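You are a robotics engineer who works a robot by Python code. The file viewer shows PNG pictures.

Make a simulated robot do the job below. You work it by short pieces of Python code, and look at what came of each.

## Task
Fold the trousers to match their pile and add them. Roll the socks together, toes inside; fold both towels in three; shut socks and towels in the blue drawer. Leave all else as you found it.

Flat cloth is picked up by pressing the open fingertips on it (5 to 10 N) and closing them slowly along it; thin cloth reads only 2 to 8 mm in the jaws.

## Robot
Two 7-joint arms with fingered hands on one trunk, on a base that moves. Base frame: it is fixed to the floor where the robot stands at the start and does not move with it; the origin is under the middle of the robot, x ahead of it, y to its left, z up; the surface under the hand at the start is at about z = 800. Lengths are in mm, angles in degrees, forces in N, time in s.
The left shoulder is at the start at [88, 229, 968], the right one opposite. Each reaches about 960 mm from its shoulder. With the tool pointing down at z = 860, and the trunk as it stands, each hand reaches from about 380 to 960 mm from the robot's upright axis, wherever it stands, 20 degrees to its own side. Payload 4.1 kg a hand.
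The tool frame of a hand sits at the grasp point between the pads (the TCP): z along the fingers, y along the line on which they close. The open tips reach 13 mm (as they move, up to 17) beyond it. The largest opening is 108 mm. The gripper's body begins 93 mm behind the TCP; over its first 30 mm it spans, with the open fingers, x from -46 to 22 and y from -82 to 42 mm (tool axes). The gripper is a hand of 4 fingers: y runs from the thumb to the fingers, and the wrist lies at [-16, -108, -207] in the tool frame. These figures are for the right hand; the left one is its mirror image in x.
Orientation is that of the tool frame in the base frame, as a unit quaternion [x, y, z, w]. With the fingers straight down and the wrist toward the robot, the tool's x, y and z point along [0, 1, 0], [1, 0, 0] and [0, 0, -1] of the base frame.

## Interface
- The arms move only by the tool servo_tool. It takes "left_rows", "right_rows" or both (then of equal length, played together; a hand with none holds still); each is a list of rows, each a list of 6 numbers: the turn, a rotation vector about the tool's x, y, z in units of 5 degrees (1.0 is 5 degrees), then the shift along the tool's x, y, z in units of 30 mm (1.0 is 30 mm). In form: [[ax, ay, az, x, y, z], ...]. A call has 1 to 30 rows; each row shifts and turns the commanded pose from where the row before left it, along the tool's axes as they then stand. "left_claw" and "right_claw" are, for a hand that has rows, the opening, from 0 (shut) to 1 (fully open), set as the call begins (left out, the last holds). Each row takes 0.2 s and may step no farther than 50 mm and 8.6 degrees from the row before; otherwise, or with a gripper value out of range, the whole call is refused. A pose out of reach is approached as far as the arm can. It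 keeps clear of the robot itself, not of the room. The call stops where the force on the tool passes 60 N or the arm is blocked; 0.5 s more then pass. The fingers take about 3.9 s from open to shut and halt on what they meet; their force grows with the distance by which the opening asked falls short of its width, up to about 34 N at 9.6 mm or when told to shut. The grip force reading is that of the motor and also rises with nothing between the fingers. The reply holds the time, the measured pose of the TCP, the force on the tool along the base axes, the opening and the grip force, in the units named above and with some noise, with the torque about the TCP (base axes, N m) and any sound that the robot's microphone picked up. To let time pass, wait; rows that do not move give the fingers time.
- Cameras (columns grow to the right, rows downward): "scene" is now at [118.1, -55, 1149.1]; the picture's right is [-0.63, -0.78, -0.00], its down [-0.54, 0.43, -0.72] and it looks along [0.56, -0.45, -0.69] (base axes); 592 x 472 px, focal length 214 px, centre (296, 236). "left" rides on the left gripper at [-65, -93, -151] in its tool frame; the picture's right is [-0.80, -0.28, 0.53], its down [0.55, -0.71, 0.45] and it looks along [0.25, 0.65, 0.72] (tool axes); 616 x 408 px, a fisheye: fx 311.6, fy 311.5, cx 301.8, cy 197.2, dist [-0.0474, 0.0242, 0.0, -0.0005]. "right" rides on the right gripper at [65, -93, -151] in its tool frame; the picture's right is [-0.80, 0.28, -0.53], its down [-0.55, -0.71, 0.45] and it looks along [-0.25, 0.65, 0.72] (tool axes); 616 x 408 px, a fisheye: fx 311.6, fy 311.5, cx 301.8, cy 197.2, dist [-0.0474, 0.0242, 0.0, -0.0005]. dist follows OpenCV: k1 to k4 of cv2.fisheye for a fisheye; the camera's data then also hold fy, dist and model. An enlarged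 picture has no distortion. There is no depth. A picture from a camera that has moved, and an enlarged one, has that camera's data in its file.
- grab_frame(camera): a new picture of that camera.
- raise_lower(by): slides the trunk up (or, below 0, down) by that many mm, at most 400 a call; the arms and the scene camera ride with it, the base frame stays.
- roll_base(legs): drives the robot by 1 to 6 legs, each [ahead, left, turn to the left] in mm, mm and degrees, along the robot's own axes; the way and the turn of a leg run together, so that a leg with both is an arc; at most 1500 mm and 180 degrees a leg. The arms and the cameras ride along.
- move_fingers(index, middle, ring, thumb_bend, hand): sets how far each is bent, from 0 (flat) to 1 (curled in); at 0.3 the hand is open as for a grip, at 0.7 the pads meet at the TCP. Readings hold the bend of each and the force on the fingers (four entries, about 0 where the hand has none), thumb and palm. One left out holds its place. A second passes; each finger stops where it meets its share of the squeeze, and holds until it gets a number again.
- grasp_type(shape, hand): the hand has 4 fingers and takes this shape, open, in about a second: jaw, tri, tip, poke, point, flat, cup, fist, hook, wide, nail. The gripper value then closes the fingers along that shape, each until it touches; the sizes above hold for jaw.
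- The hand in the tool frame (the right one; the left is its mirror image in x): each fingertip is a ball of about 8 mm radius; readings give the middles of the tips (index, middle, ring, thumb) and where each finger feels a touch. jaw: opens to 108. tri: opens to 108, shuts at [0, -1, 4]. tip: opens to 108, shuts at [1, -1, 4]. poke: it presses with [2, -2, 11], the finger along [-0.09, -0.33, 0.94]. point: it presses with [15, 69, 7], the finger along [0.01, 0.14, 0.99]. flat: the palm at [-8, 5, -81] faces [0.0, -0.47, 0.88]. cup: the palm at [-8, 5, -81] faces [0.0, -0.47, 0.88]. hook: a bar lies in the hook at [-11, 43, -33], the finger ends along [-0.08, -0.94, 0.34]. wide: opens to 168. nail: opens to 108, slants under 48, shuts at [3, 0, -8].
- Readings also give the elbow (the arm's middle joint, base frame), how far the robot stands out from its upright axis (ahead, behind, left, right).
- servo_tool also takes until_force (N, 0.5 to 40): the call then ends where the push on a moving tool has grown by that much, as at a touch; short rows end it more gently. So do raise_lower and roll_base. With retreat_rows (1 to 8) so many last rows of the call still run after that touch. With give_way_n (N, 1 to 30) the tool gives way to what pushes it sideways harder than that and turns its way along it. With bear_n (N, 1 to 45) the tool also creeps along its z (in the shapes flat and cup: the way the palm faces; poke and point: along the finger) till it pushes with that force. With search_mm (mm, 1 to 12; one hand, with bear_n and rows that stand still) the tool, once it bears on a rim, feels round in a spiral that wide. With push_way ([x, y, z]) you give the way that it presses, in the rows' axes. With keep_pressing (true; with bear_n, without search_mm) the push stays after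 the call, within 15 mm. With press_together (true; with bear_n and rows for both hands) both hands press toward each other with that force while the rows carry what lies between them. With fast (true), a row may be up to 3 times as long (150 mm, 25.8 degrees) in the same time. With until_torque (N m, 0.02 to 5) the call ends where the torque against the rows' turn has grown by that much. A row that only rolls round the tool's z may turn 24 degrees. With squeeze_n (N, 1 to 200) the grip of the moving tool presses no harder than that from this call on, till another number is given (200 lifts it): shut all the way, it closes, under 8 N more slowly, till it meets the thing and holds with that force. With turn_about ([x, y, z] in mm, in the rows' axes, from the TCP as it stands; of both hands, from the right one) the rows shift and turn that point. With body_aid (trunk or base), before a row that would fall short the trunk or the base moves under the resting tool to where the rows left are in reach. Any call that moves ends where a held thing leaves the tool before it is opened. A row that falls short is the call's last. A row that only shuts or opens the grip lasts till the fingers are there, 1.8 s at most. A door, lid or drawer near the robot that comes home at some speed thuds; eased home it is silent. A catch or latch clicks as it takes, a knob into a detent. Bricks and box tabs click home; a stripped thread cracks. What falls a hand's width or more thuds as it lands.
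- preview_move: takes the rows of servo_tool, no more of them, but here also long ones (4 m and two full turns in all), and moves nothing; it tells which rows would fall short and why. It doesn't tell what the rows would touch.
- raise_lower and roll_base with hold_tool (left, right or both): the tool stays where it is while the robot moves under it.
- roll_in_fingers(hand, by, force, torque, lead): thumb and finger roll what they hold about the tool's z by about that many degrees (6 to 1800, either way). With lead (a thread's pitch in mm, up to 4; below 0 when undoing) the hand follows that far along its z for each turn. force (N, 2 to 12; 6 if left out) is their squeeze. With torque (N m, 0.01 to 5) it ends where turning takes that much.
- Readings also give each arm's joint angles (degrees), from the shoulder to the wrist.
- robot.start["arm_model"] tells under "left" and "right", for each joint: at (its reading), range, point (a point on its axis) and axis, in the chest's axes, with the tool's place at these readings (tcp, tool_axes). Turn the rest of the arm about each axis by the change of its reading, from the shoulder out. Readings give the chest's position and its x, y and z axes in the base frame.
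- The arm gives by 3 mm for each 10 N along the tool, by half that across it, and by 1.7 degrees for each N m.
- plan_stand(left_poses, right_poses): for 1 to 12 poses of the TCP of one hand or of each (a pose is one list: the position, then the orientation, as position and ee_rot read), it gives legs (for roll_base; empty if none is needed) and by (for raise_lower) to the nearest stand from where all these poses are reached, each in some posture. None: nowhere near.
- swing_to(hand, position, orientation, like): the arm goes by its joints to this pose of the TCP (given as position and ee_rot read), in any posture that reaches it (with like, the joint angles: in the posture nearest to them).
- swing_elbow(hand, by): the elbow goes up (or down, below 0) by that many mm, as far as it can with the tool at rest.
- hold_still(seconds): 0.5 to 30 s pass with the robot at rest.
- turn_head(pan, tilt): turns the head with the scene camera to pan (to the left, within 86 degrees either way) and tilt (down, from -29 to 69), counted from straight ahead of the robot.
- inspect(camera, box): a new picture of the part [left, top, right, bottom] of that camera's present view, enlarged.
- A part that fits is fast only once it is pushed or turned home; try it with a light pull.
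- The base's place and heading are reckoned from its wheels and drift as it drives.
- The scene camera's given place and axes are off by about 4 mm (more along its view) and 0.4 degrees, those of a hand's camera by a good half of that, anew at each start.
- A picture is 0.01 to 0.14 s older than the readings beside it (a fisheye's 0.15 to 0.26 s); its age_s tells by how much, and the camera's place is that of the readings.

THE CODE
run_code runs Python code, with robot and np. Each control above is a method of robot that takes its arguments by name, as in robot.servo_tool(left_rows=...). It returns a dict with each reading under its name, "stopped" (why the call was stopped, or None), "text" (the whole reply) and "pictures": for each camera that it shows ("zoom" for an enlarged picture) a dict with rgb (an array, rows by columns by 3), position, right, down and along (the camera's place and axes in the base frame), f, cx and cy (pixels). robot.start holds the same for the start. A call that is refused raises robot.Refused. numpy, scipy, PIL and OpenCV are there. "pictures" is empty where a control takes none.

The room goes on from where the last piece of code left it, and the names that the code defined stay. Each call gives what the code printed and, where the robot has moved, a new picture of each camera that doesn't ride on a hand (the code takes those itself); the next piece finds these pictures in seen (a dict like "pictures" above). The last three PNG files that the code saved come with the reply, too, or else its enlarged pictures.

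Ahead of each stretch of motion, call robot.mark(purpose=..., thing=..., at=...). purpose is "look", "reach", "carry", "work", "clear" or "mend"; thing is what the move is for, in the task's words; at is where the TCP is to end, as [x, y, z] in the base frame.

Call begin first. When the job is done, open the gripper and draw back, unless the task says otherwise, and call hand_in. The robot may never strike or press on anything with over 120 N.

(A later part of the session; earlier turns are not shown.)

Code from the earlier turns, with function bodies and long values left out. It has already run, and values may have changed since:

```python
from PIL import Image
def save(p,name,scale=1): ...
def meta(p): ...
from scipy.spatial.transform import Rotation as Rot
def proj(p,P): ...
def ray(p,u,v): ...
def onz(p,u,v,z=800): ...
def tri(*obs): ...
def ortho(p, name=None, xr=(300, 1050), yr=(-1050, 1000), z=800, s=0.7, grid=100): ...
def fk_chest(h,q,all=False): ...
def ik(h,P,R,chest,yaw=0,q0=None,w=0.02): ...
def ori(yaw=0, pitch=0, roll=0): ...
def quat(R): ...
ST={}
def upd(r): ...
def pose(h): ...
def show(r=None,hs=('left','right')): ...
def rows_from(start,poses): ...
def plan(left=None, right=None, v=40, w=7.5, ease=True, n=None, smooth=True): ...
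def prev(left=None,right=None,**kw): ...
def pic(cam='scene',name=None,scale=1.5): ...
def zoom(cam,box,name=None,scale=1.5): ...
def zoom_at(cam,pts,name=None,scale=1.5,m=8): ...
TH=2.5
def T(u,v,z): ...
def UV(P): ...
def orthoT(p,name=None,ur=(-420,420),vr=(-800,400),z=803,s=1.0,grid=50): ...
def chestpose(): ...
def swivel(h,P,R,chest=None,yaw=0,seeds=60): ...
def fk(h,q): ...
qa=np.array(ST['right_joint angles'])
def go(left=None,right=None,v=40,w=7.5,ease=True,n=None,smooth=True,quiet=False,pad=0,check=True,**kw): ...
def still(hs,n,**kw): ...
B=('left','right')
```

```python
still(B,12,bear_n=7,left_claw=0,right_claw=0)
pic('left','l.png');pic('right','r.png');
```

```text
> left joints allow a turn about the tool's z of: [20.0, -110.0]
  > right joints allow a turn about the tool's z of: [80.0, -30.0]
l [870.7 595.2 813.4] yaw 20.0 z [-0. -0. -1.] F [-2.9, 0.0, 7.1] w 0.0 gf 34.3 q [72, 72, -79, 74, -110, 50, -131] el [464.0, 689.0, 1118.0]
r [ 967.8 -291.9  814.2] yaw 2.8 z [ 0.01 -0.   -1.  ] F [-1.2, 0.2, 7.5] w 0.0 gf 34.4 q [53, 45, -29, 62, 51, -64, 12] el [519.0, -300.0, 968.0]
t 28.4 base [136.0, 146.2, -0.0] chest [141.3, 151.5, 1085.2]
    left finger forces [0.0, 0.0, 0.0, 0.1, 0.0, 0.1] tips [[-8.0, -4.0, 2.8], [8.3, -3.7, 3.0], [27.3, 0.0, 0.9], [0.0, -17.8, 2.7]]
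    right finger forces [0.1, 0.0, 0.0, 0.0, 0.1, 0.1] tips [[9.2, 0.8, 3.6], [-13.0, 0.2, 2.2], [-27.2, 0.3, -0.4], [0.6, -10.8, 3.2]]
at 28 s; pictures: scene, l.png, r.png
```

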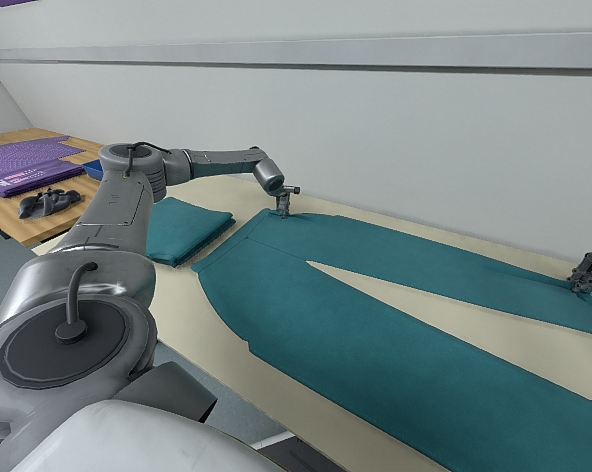

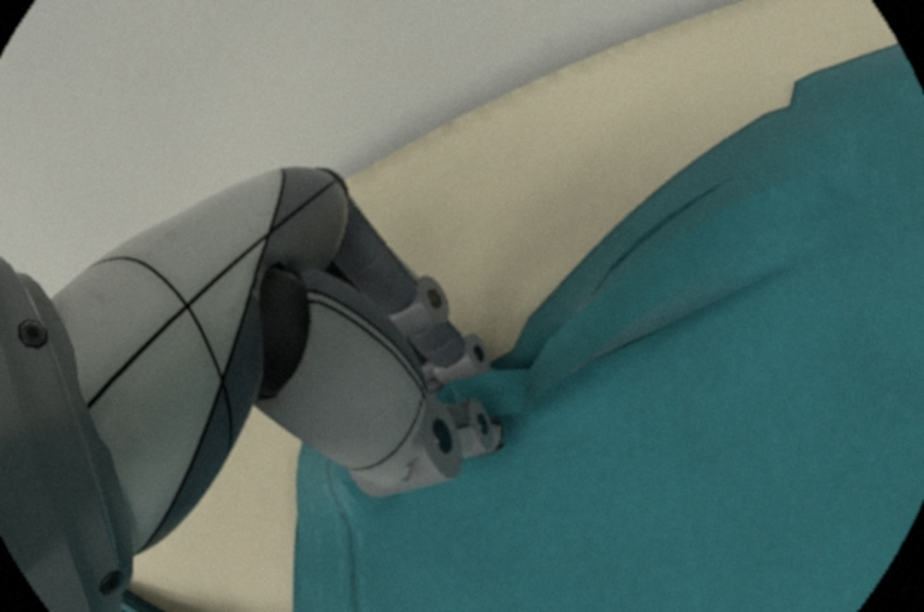

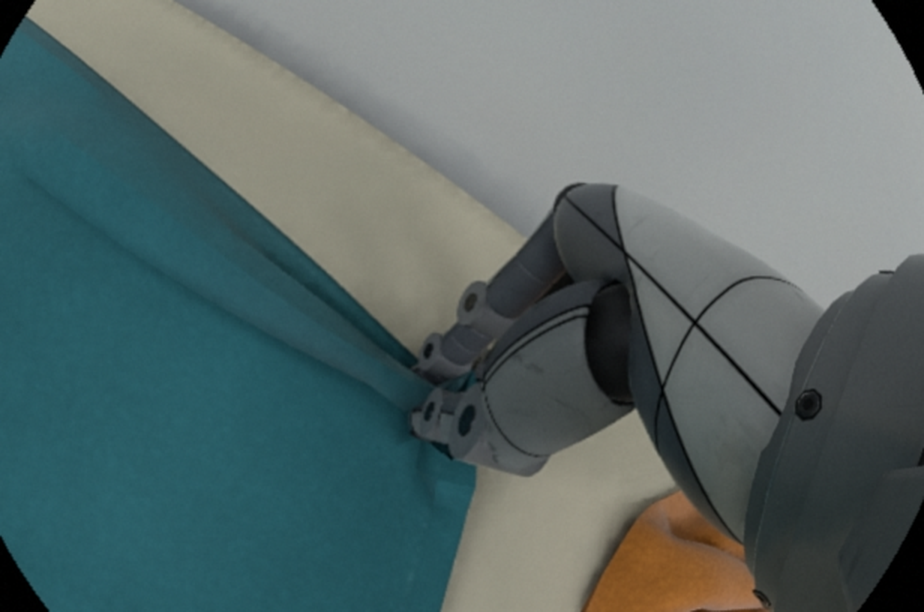

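```python
robot.mark(purpose='work',thing='trousers',at=T(70,187,940).tolist())
upd(robot.turn_head(pan=0,tilt=42))
go(left=[(T(188,187,850),ori(18)),(T(140,187,910),ori(13,5)),(T(75,187,940),ori(8,10))],
   right=[(T(243,-703,860),ori(TH)),(T(170,-703,950),ori(TH,5)),(T(75,-703,1000),ori(TH,10))],v=25)
S=pic('scene','s.png',2);pic('left','l.png');pic('right','r.png');
```

```text
> left joints allow a turn about the tool's z of: [20.0, -330.0]
  > right joints allow a turn about the tool's z of: [140.0, -190.0]
l [753.9 590.1 936.3] yaw 8.2 z [ 0.17  0.03 -0.99] F [1.3, -2.9, -1.6] w 0.0 gf 34.1 q [74, 97, -74, 107, -111, 47, -131] el [325.0, 746.0, 1192.0]
r [ 793.  -298.3  995.8] yaw 2.3 z [ 0.17  0.   -0.99] F [-1.3, 0.4, -3.4] w 0.0 gf 34.0 q [33, 68, -7, 114, 58, -81, 32] el [380.0, -424.0, 997.0]
t 32.9 base [136.0, 146.2, -0.0] chest [142.3, 151.3, 1085.5]
at 34 s; pictures: scene, s.png, l.png, r.png
```

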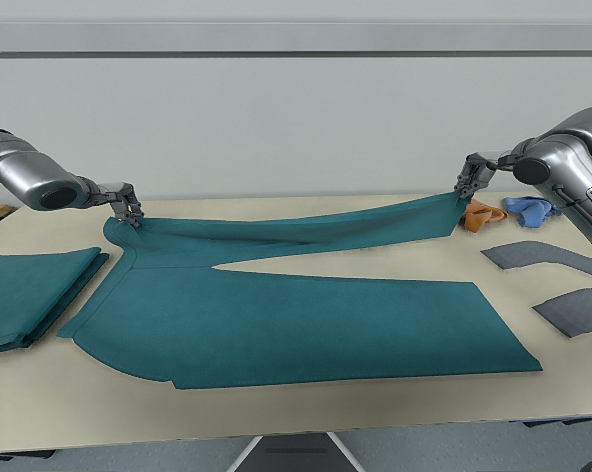

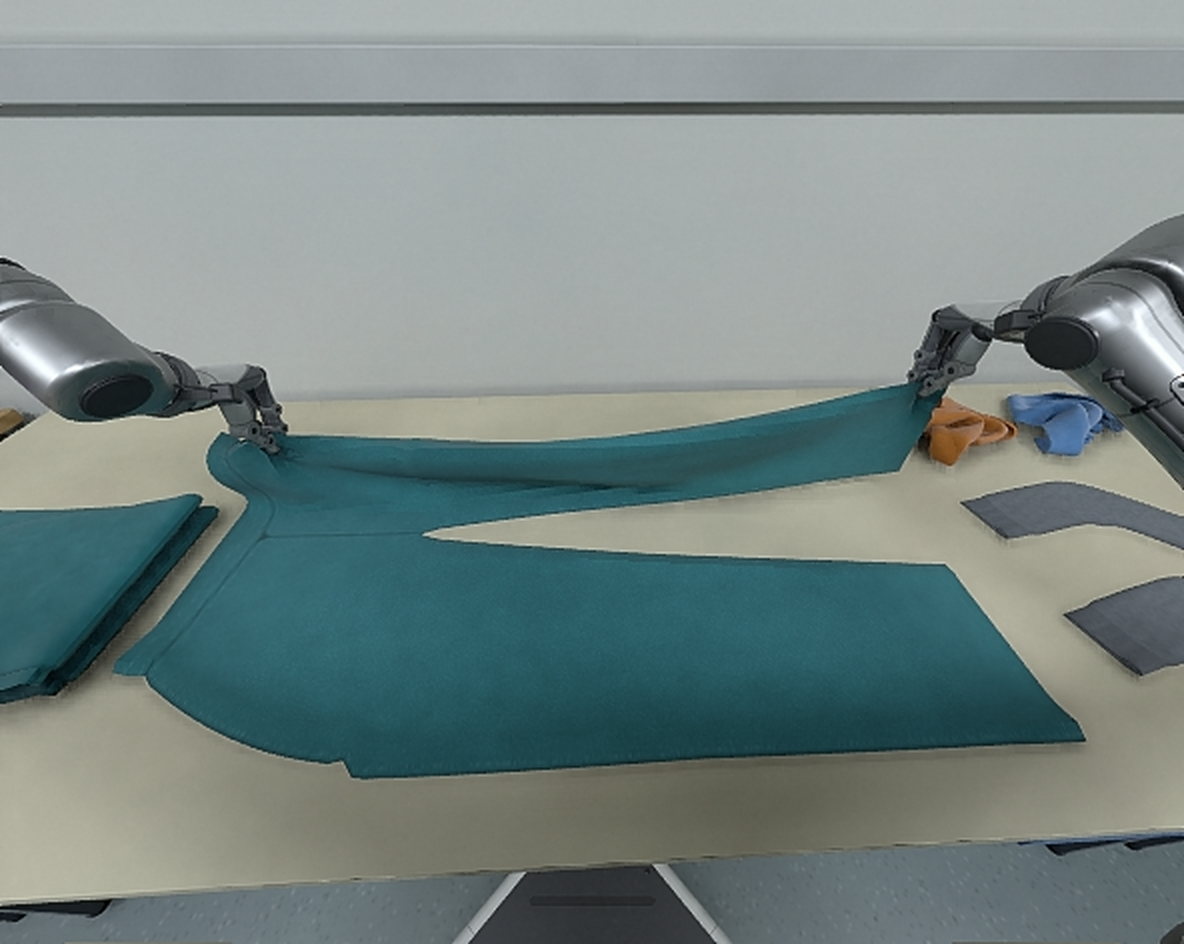

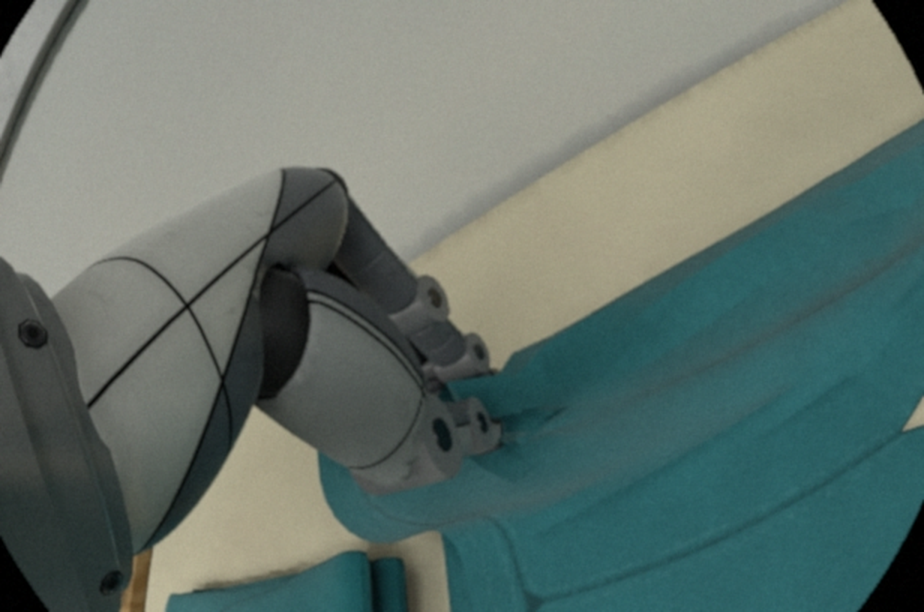

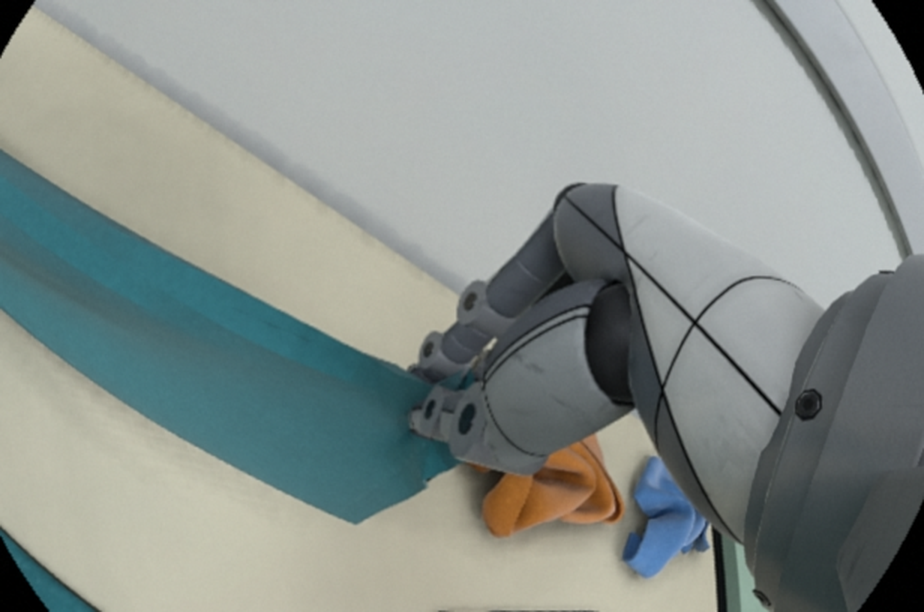

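```python
robot.mark(purpose='work',thing='trousers',at=T(-55,187,940).tolist())
show(robot.roll_base(legs=[[-130,-6,0]]))
S=pic('scene','s.png',2); orthoT(S,'o.png',s=1.0);pic('left','l.png');
print(UV(pose('left')[0]),UV(pose('right')[0]))
```

```text
l [623.3 583.  935. ] yaw 8.0 z [ 0.16  0.03 -0.99] F [0.4, -1.7, -2.2] w 0.0 gf 34.6 q [74, 97, -74, 107, -111, 47, -131] el [195.0, 740.0, 1192.0]
r [ 660.6 -305.7  995.3] yaw 2.3 z [ 0.16  0.   -0.99] F [-2.5, 2.2, -1.2] w 0.0 gf 33.7 q [33, 68, -7, 114, 58, -81, 32] el [247.0, -430.0, 997.0]
t 35.8 base [6.6, 145.4, -0.2] chest [10.9, 145.4, 1085.4]
[-54.7 185.6 935. ] [ -56.2 -703.9  995.3]
at 37 s; pictures: scene, s.png, o.png, l.png
```

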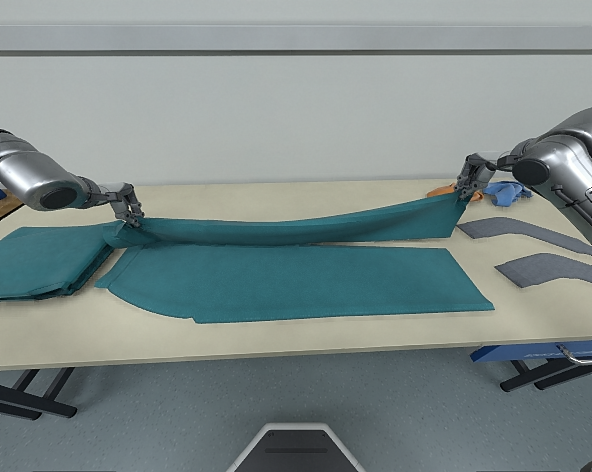

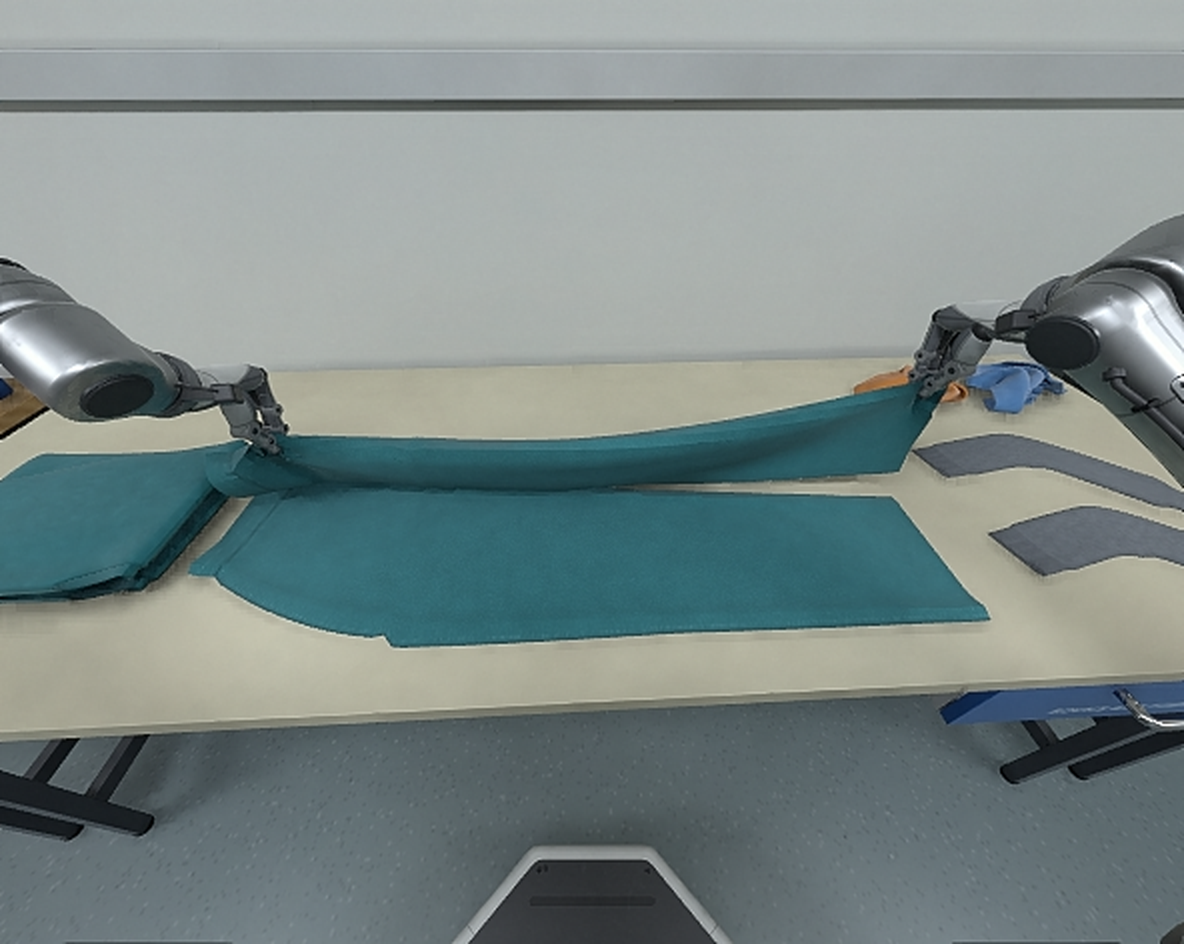

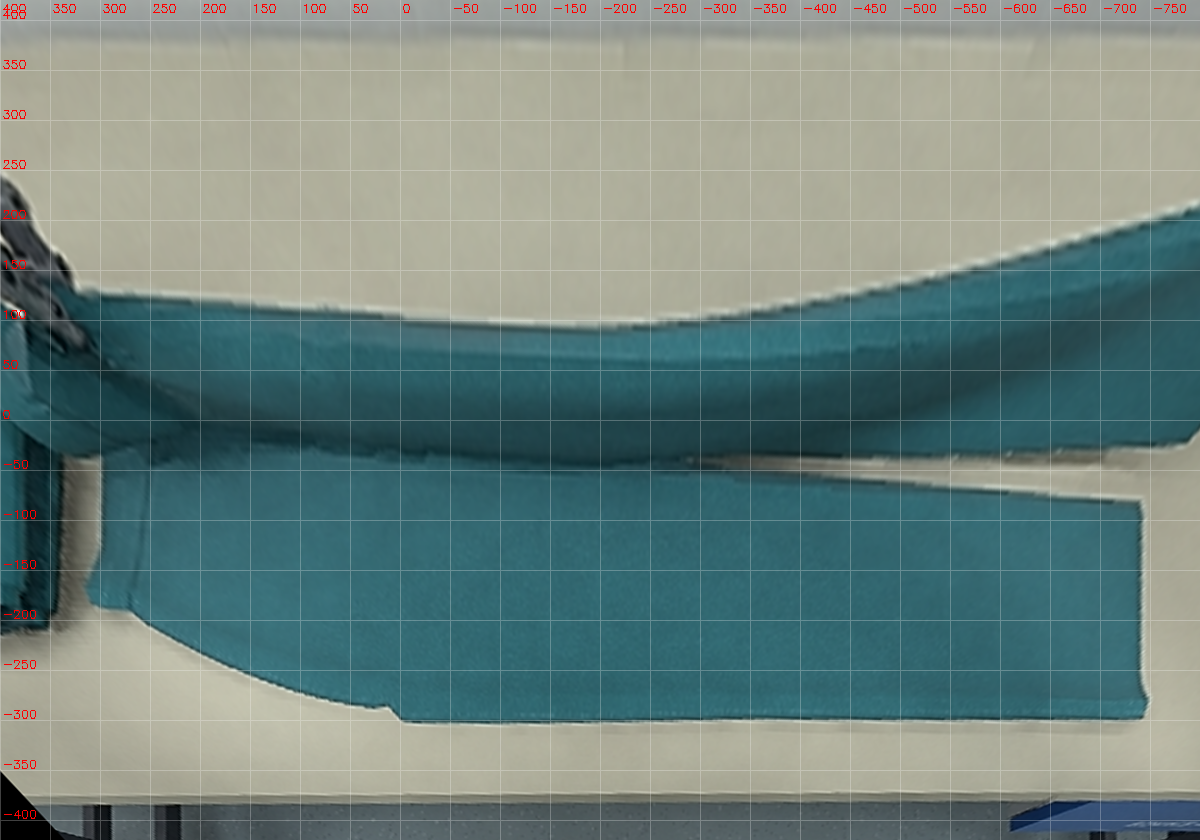

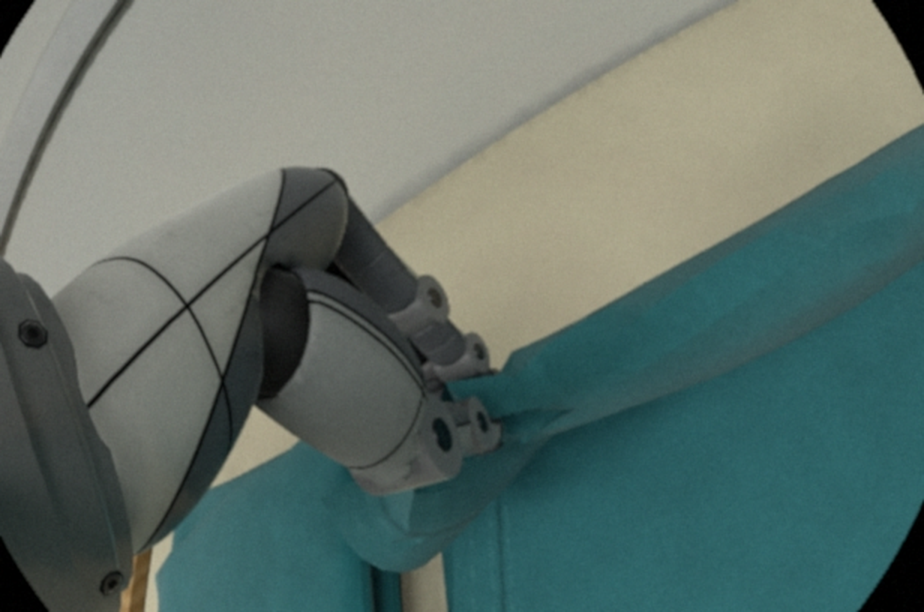

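```python
robot.mark(purpose='work',thing='trousers',at=T(-155,187,845).tolist())
go(left=[(T(-80,187,930),ori(4,16)),(T(-125,187,895),ori(0,26)),(T(-155,187,845),ori(-4,35))],
   right=[(T(-105,-706,955),ori(TH,16)),(T(-180,-706,910),ori(TH,26)),(T(-228,-706,845),ori(TH,35))],v=20)
S=pic('scene'); zoom('scene',[80,200,520,350],'s.png',2); orthoT(S,'o.png',s=1.0);pic('left','l.png');
```

```text
> left joints allow a turn about the tool's z of: [40.0, -40.0]
  > right joints allow a turn about the tool's z of: [310.0, -50.0]
l [522.7 580.4 844.7] yaw -3.9 z [ 0.57 -0.04 -0.82] F [2.0, -2.4, -2.1] w 0.0 gf 34.1 q [-22, 69, 17, 124, -140, 28, -147] el [9.0, 742.0, 962.0]
r [ 488.5 -314.7  845.1] yaw 2.2 z [ 0.57  0.02 -0.82] F [-2.0, 0.8, -0.9] w 0.0 gf 34.3 q [-22, 41, 15, 138, 29, -44, 20] el [-31.0, -348.0, 817.0]
t 41.6 base [6.7, 145.5, -0.2] chest [8.0, 145.8, 1085.1]
at 42 s; pictures: scene, s.png, o.png, l.png
```

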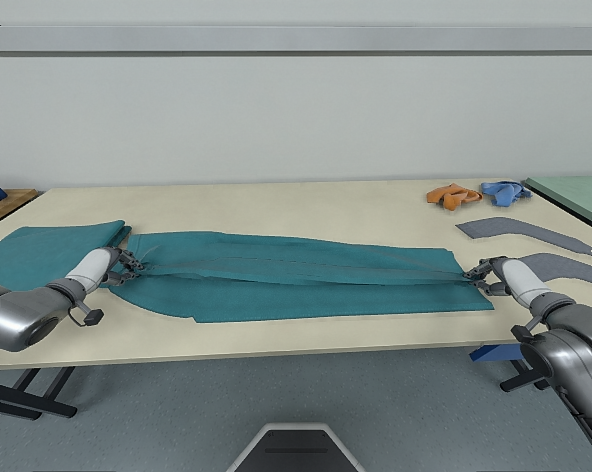

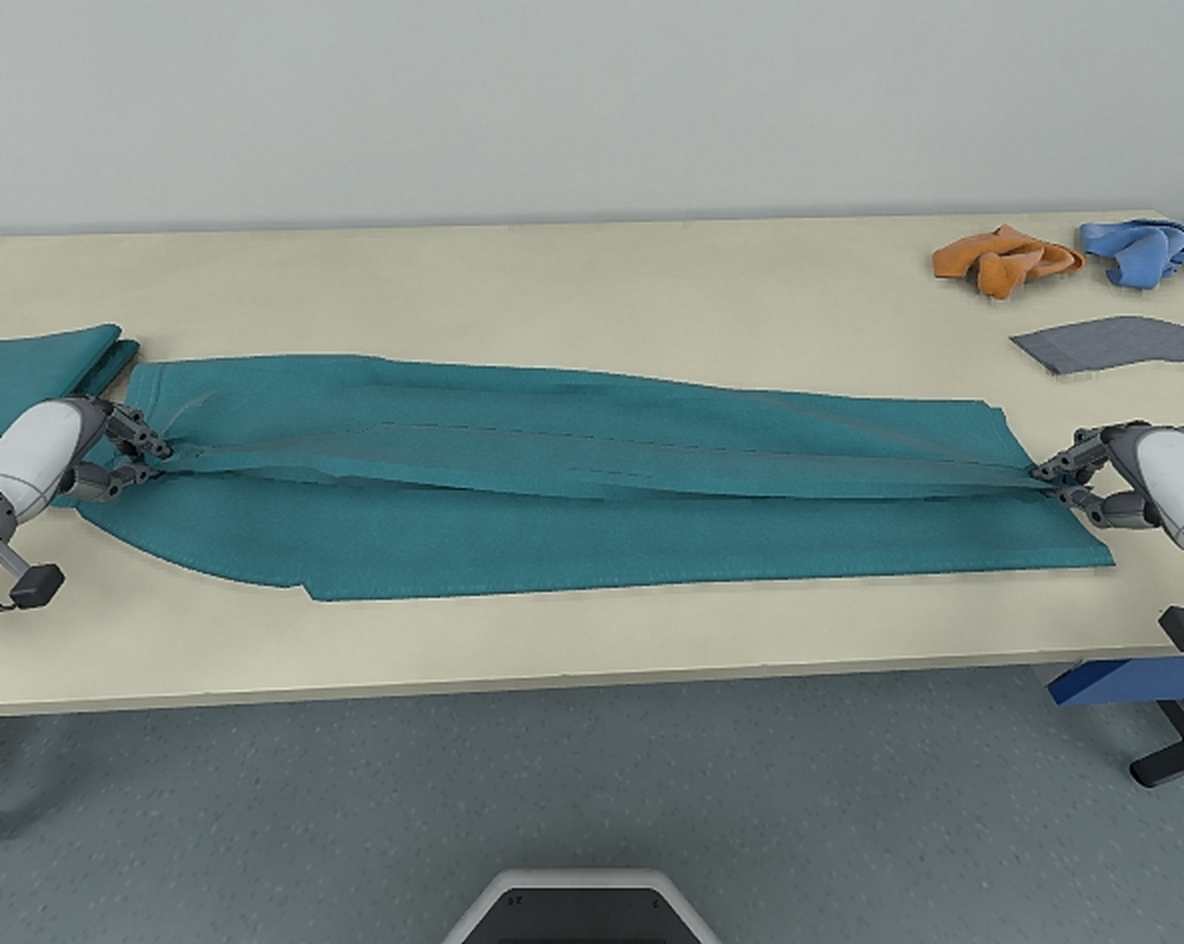

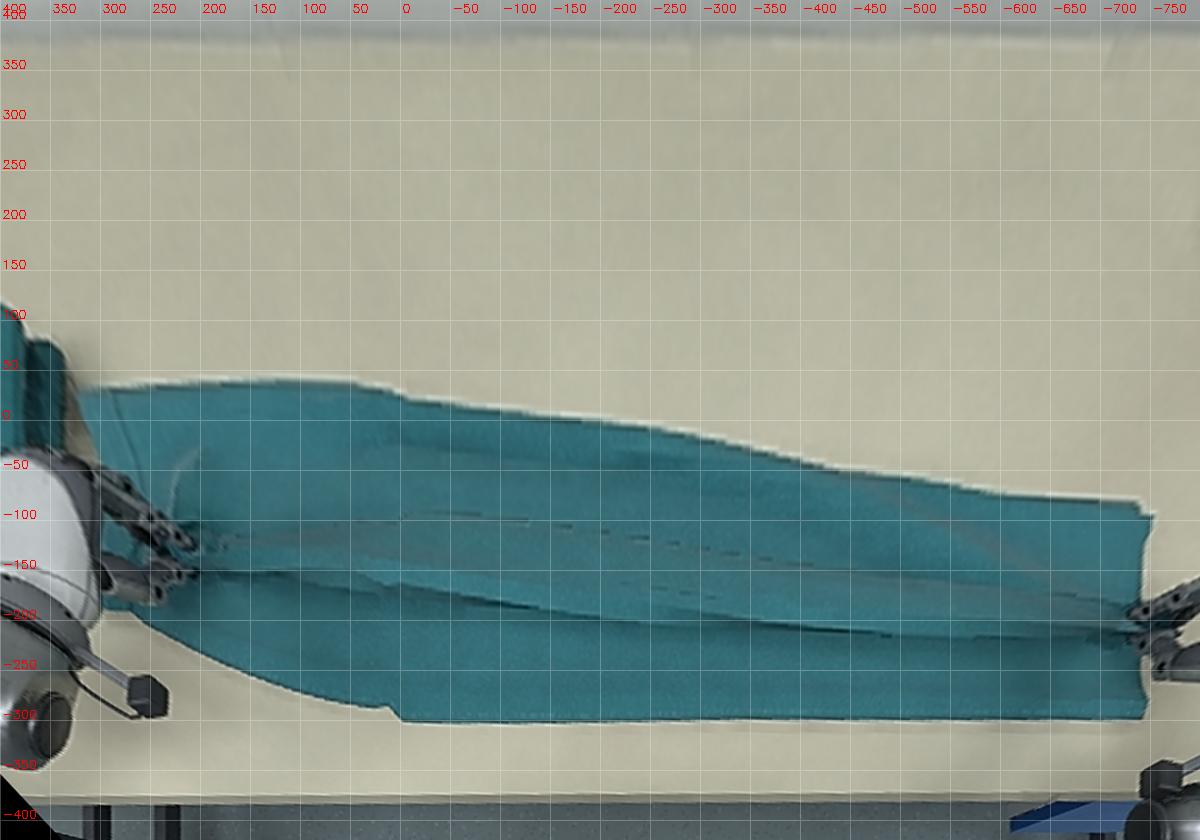

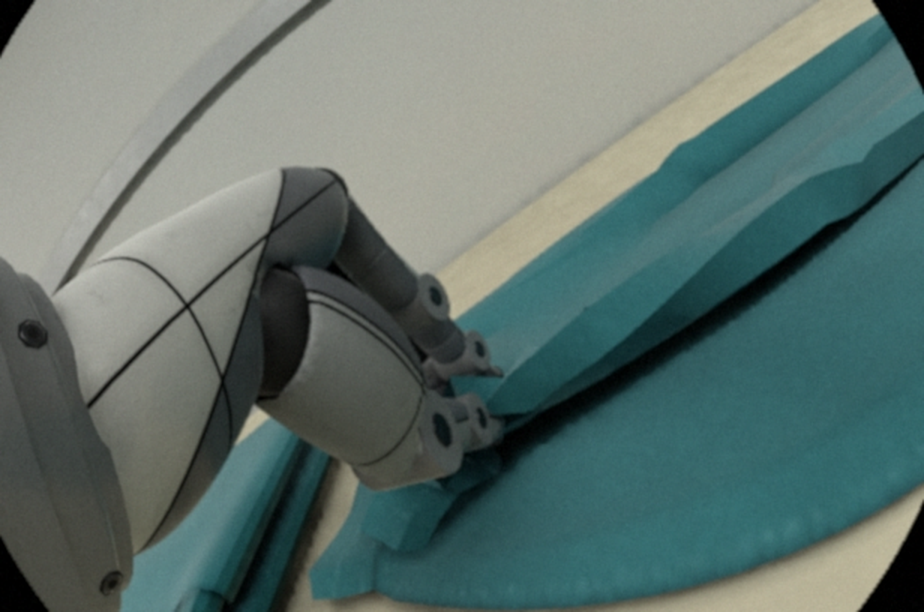

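```python
robot.mark(purpose='clear',thing='trousers',at=T(-215,150,920).tolist())
go(left=[(T(-166,187,846),ori(-4,33))],right=[(T(-232,-706,846),ori(TH,33))],n=7,left_claw=.42,right_claw=.42,quiet=True)
go(left=[(T(-205,187,865),ori(-2,25)),(T(-215,140,930),ori(TH,5))],right=[(T(-275,-706,865),ori(TH,25)),(T(-250,-620,930),ori(TH,5))],v=28)
S=pic('scene'); Z=zoom('scene',[80,200,520,350],'s.png',2); orthoT(Z,'o.png',ur=(-400,150),s=1.2,z=812);pic('left','l.png');
```

```text
Traceback (most recent call last):
  File "code19", line 4, in <module>
    go(left=[(T(-205,187,865),ori(-2,25)),(T(-215,140,930),ori(TH,5))],right=[(T(-275,-706,865),ori(TH,25)),(T(-250,-620,930),ori(TH,5))],v=28)
    ~~^^^^^^^^^^^^^^^^^^^^^^^^^^^^^^^^^^^^^^^^^^^^^^^^^^^^^^^^^^^^^^^^^^^^^^^^^^^^^^^^^^^^^^^^^^^^^^^^^^^^^^^^^^^^^^^^^^^^^^^^^^^^^^^^^^^^^^^^^
  File "code14", line 10, in go
    if 'every row is in reach' not in t or 'short' in t: raise RuntimeError('preview (part %d): '%i+t)
                                                         ^^^^^^^^^^^^^^^^^^^^^^^^^^^^^^^^^^^^^^^^^^^^^
RuntimeError: preview (part 0): right hand would fall short: row 6, 7 (row 6: joint 1, 4 at its end (1 is at the shoulder); short by 14.0 mm and 2.0 degrees; another posture of the arm reaches the last pose; with body_aid the robot looks for a place from which the rows are in reach)
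left fingertips at the last pose, as now bent (base frame): [[496.0, 523.0, 928.0], [495.0, 542.0, 929.0], [494.0, 559.0, 933.0], [434.0, 532.0, 924.0]]
right fingertips at the last pose, as now bent (base frame): [[493.0, -221.0, 929.0], [494.0, -239.0, 929.0], [495.0, -257.0, 933.0], [432.0, -235.0, 924.0]]
at 43 s; pictures: scene
```

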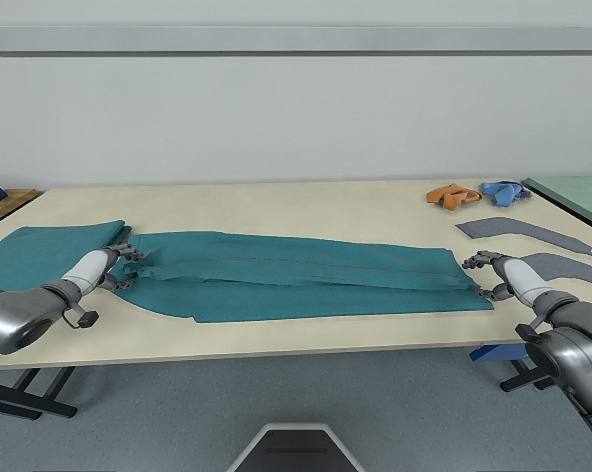

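```python
show()
S=pic('scene'); Z=zoom('scene',[80,200,520,350],'s.png',2); orthoT(Z,'o.png',ur=(-400,150),s=1.2,z=815);a=pic('left');b=pic('right')
Image.fromarray(np.hstack([a['rgb'],b['rgb']])).save('lr.png')
```

```text
l [512.3 579.3 846.5] yaw -4.0 z [ 0.54 -0.04 -0.84] F [1.5, 0.6, -2.3] w 47.0 gf 0.0 q [-24, 70, 19, 124, -138, 29, -146] el [5.0, 746.0, 976.0]
r [ 485.1 -315.5  846.3] yaw 2.5 z [ 0.54  0.03 -0.84] F [-2.7, -1.0, -0.1] w 47.4 gf 0.0 q [-22, 43, 16, 139, 31, -46, 21] el [-31.0, -358.0, 826.0]
t 43.5 base [6.7, 145.5, -0.2] chest [7.9, 145.7, 1085.1]
at 43 s; pictures: s.png, o.png, lr.png
```

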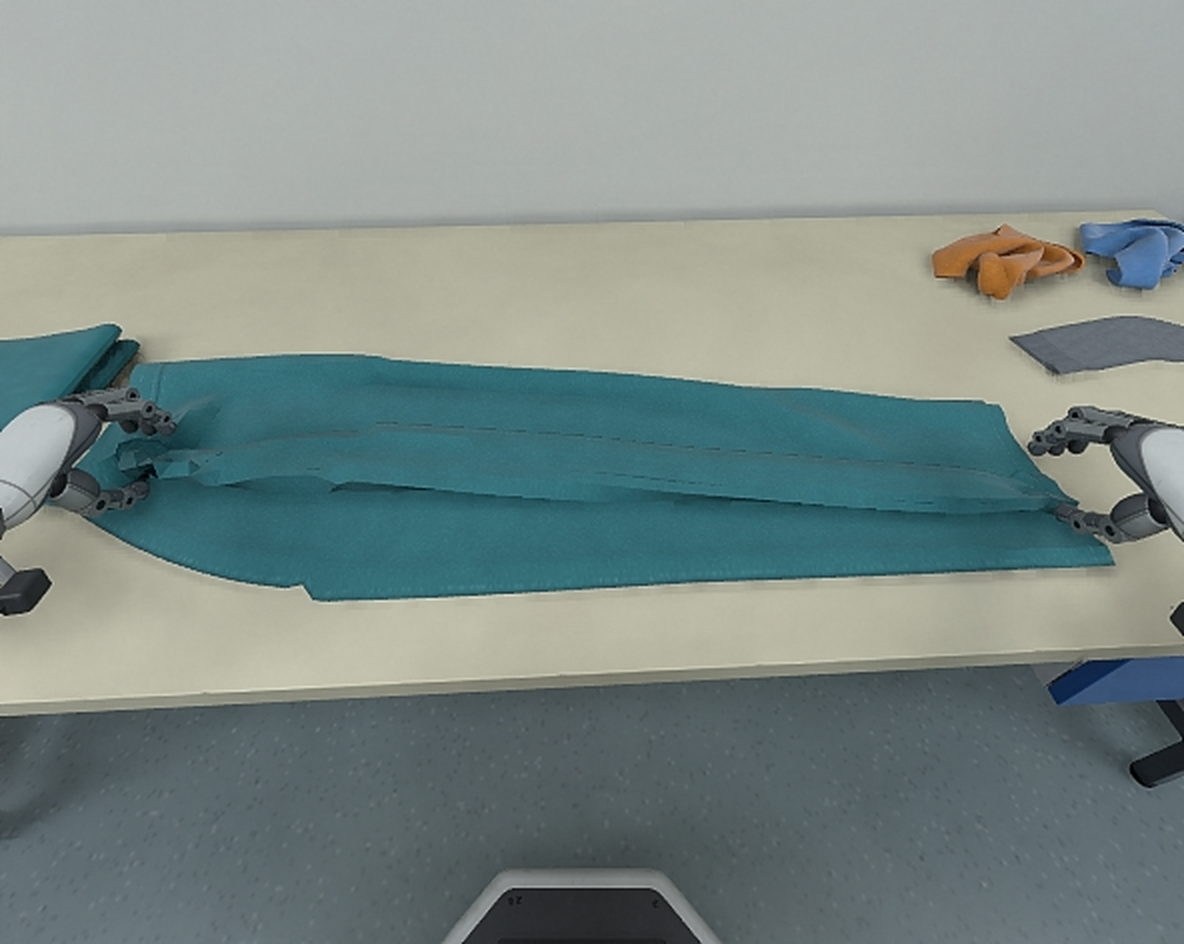

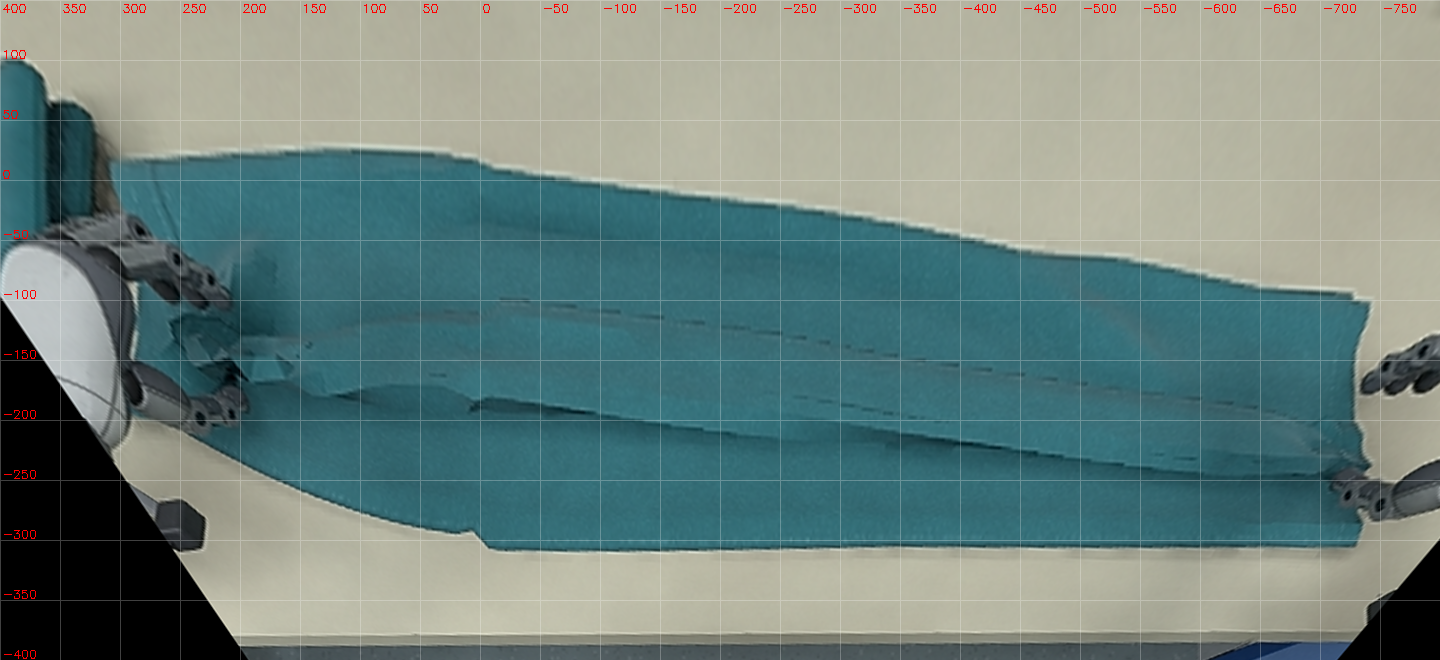

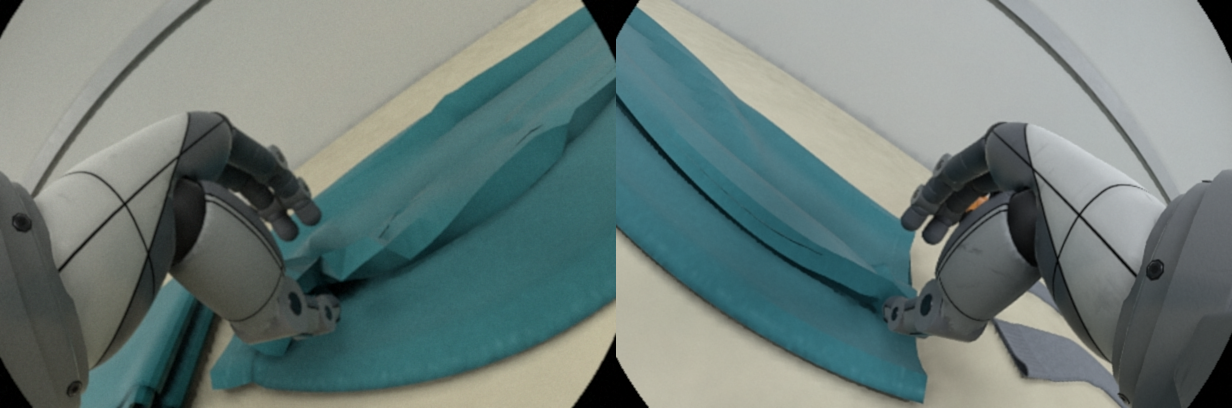

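```python
robot.mark(purpose='mend',thing='trousers',at=T(-120,30,880).tolist())
go(left=[(T(-186,187,862),ori(-3,28)),(T(-175,160,915),ori(0,8)),(T(-120,30,890),ori(TH,-28))],
   right=[(T(-250,-706,864),ori(TH,25)),(T(-235,-670,915),ori(TH,5)),(T(-178,-480,890),ori(TH,-28))],v=35)
S=pic('scene'); Z=zoom('scene',[80,200,520,350],'s.png',2); orthoT(Z,'o.png',ur=(-400,150),s=1.2,z=820);a=pic('left');b=pic('right')
Image.fromarray(np.hstack([a['rgb'],b['rgb']])).save('lr.png')
```

```text
> left joints allow a turn about the tool's z of: [30.0, -140.0]
  > right joints allow a turn about the tool's z of: [150.0, -210.0]
l [564.2 424.9 889.2] yaw 2.4 z [-0.47 -0.02 -0.88] F [-3.4, -1.1, -0.7] w 46.8 gf 0.1 q [55, 63, -36, 98, -104, 101, -139] el [340.0, 672.0, 1039.0]
r [527.7 -87.1 890.3] yaw 2.9 z [-0.46 -0.02 -0.89] F [-1.1, 1.5, -0.6] w 47.4 gf 0.1 q [56, 64, -44, 129, 80, -99, 69] el [340.0, -382.0, 1043.0]
t 46.7 base [6.7, 145.5, -0.2] chest [10.9, 145.5, 1085.2]
at 47 s; pictures: scene, s.png, o.png, lr.png
```

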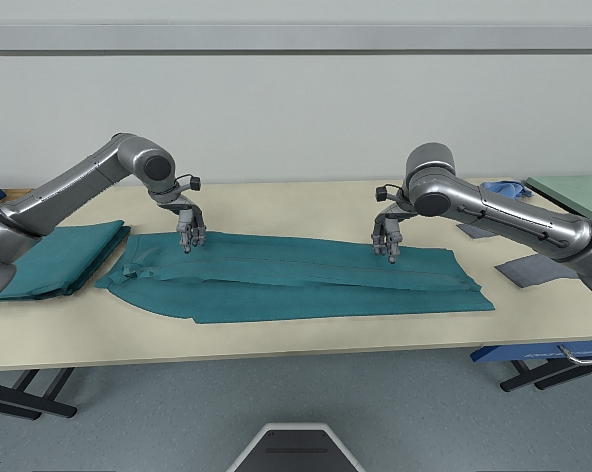

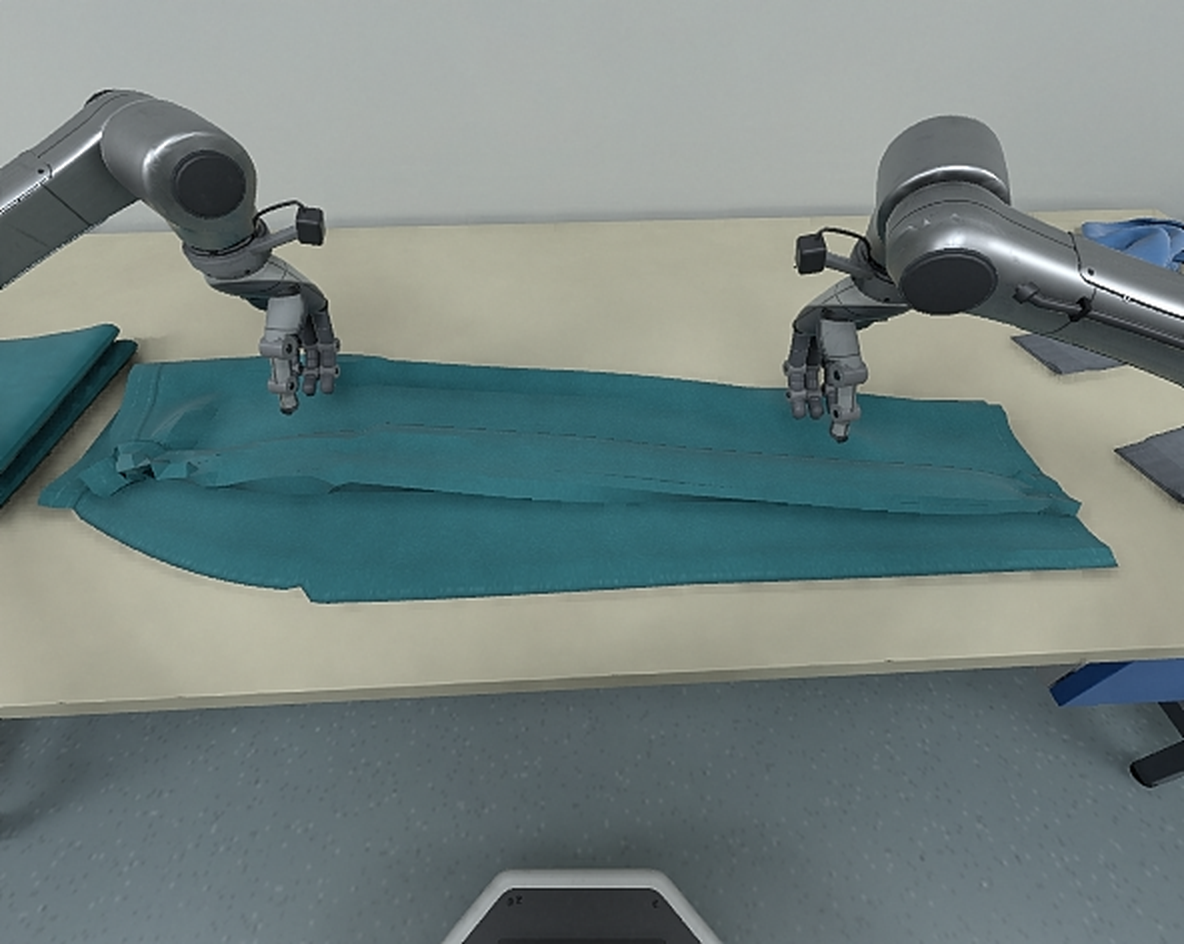

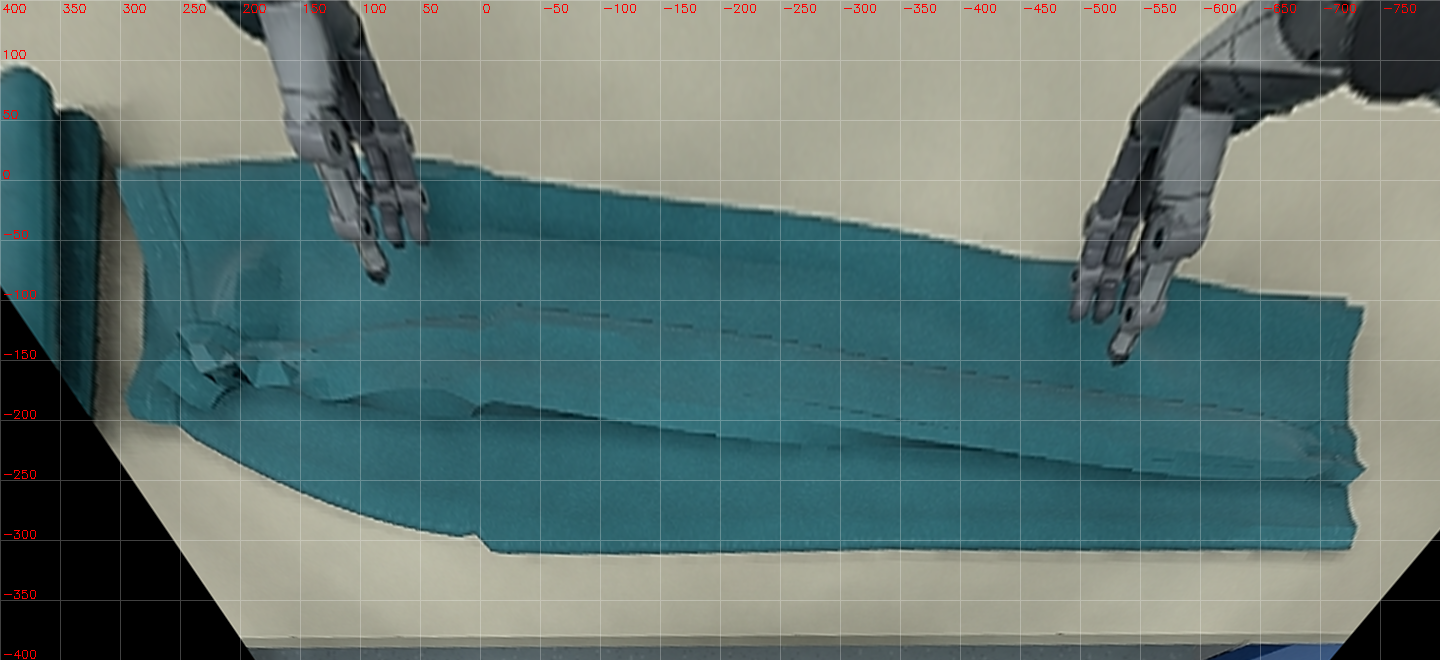

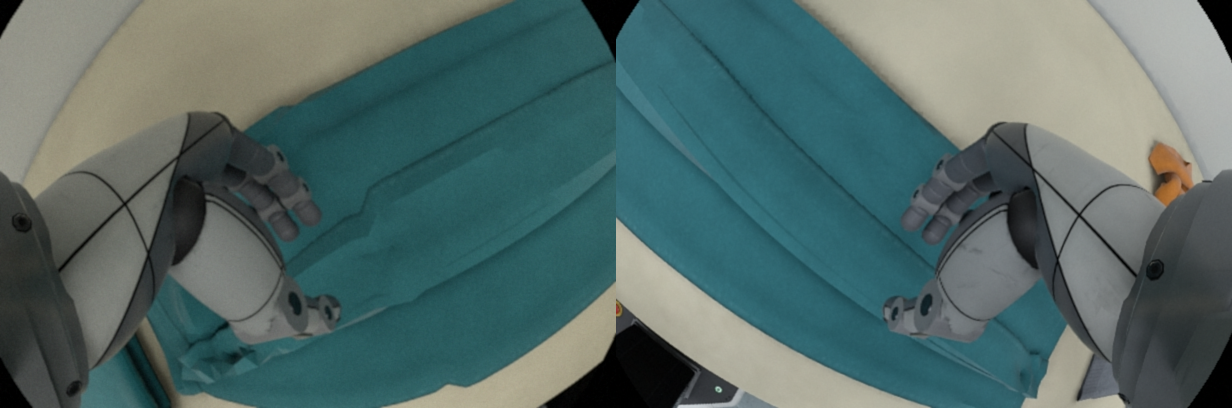

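```python
Za=zoom_at('left',[T(-220,-100,815),T(-60,-100,815),T(-60,60,815),T(-220,60,815)],'z0.png')
Zb=zoom_at('scene',[T(-220,-60,815),T(-40,-60,815),T(-40,320,815),T(-220,320,815)],'z1.png',2)
Zc=zoom('left',[150,290,310,408],'z2.png')
```

```text
at 47 s; pictures: z0.png, z1.png, z2.png
```

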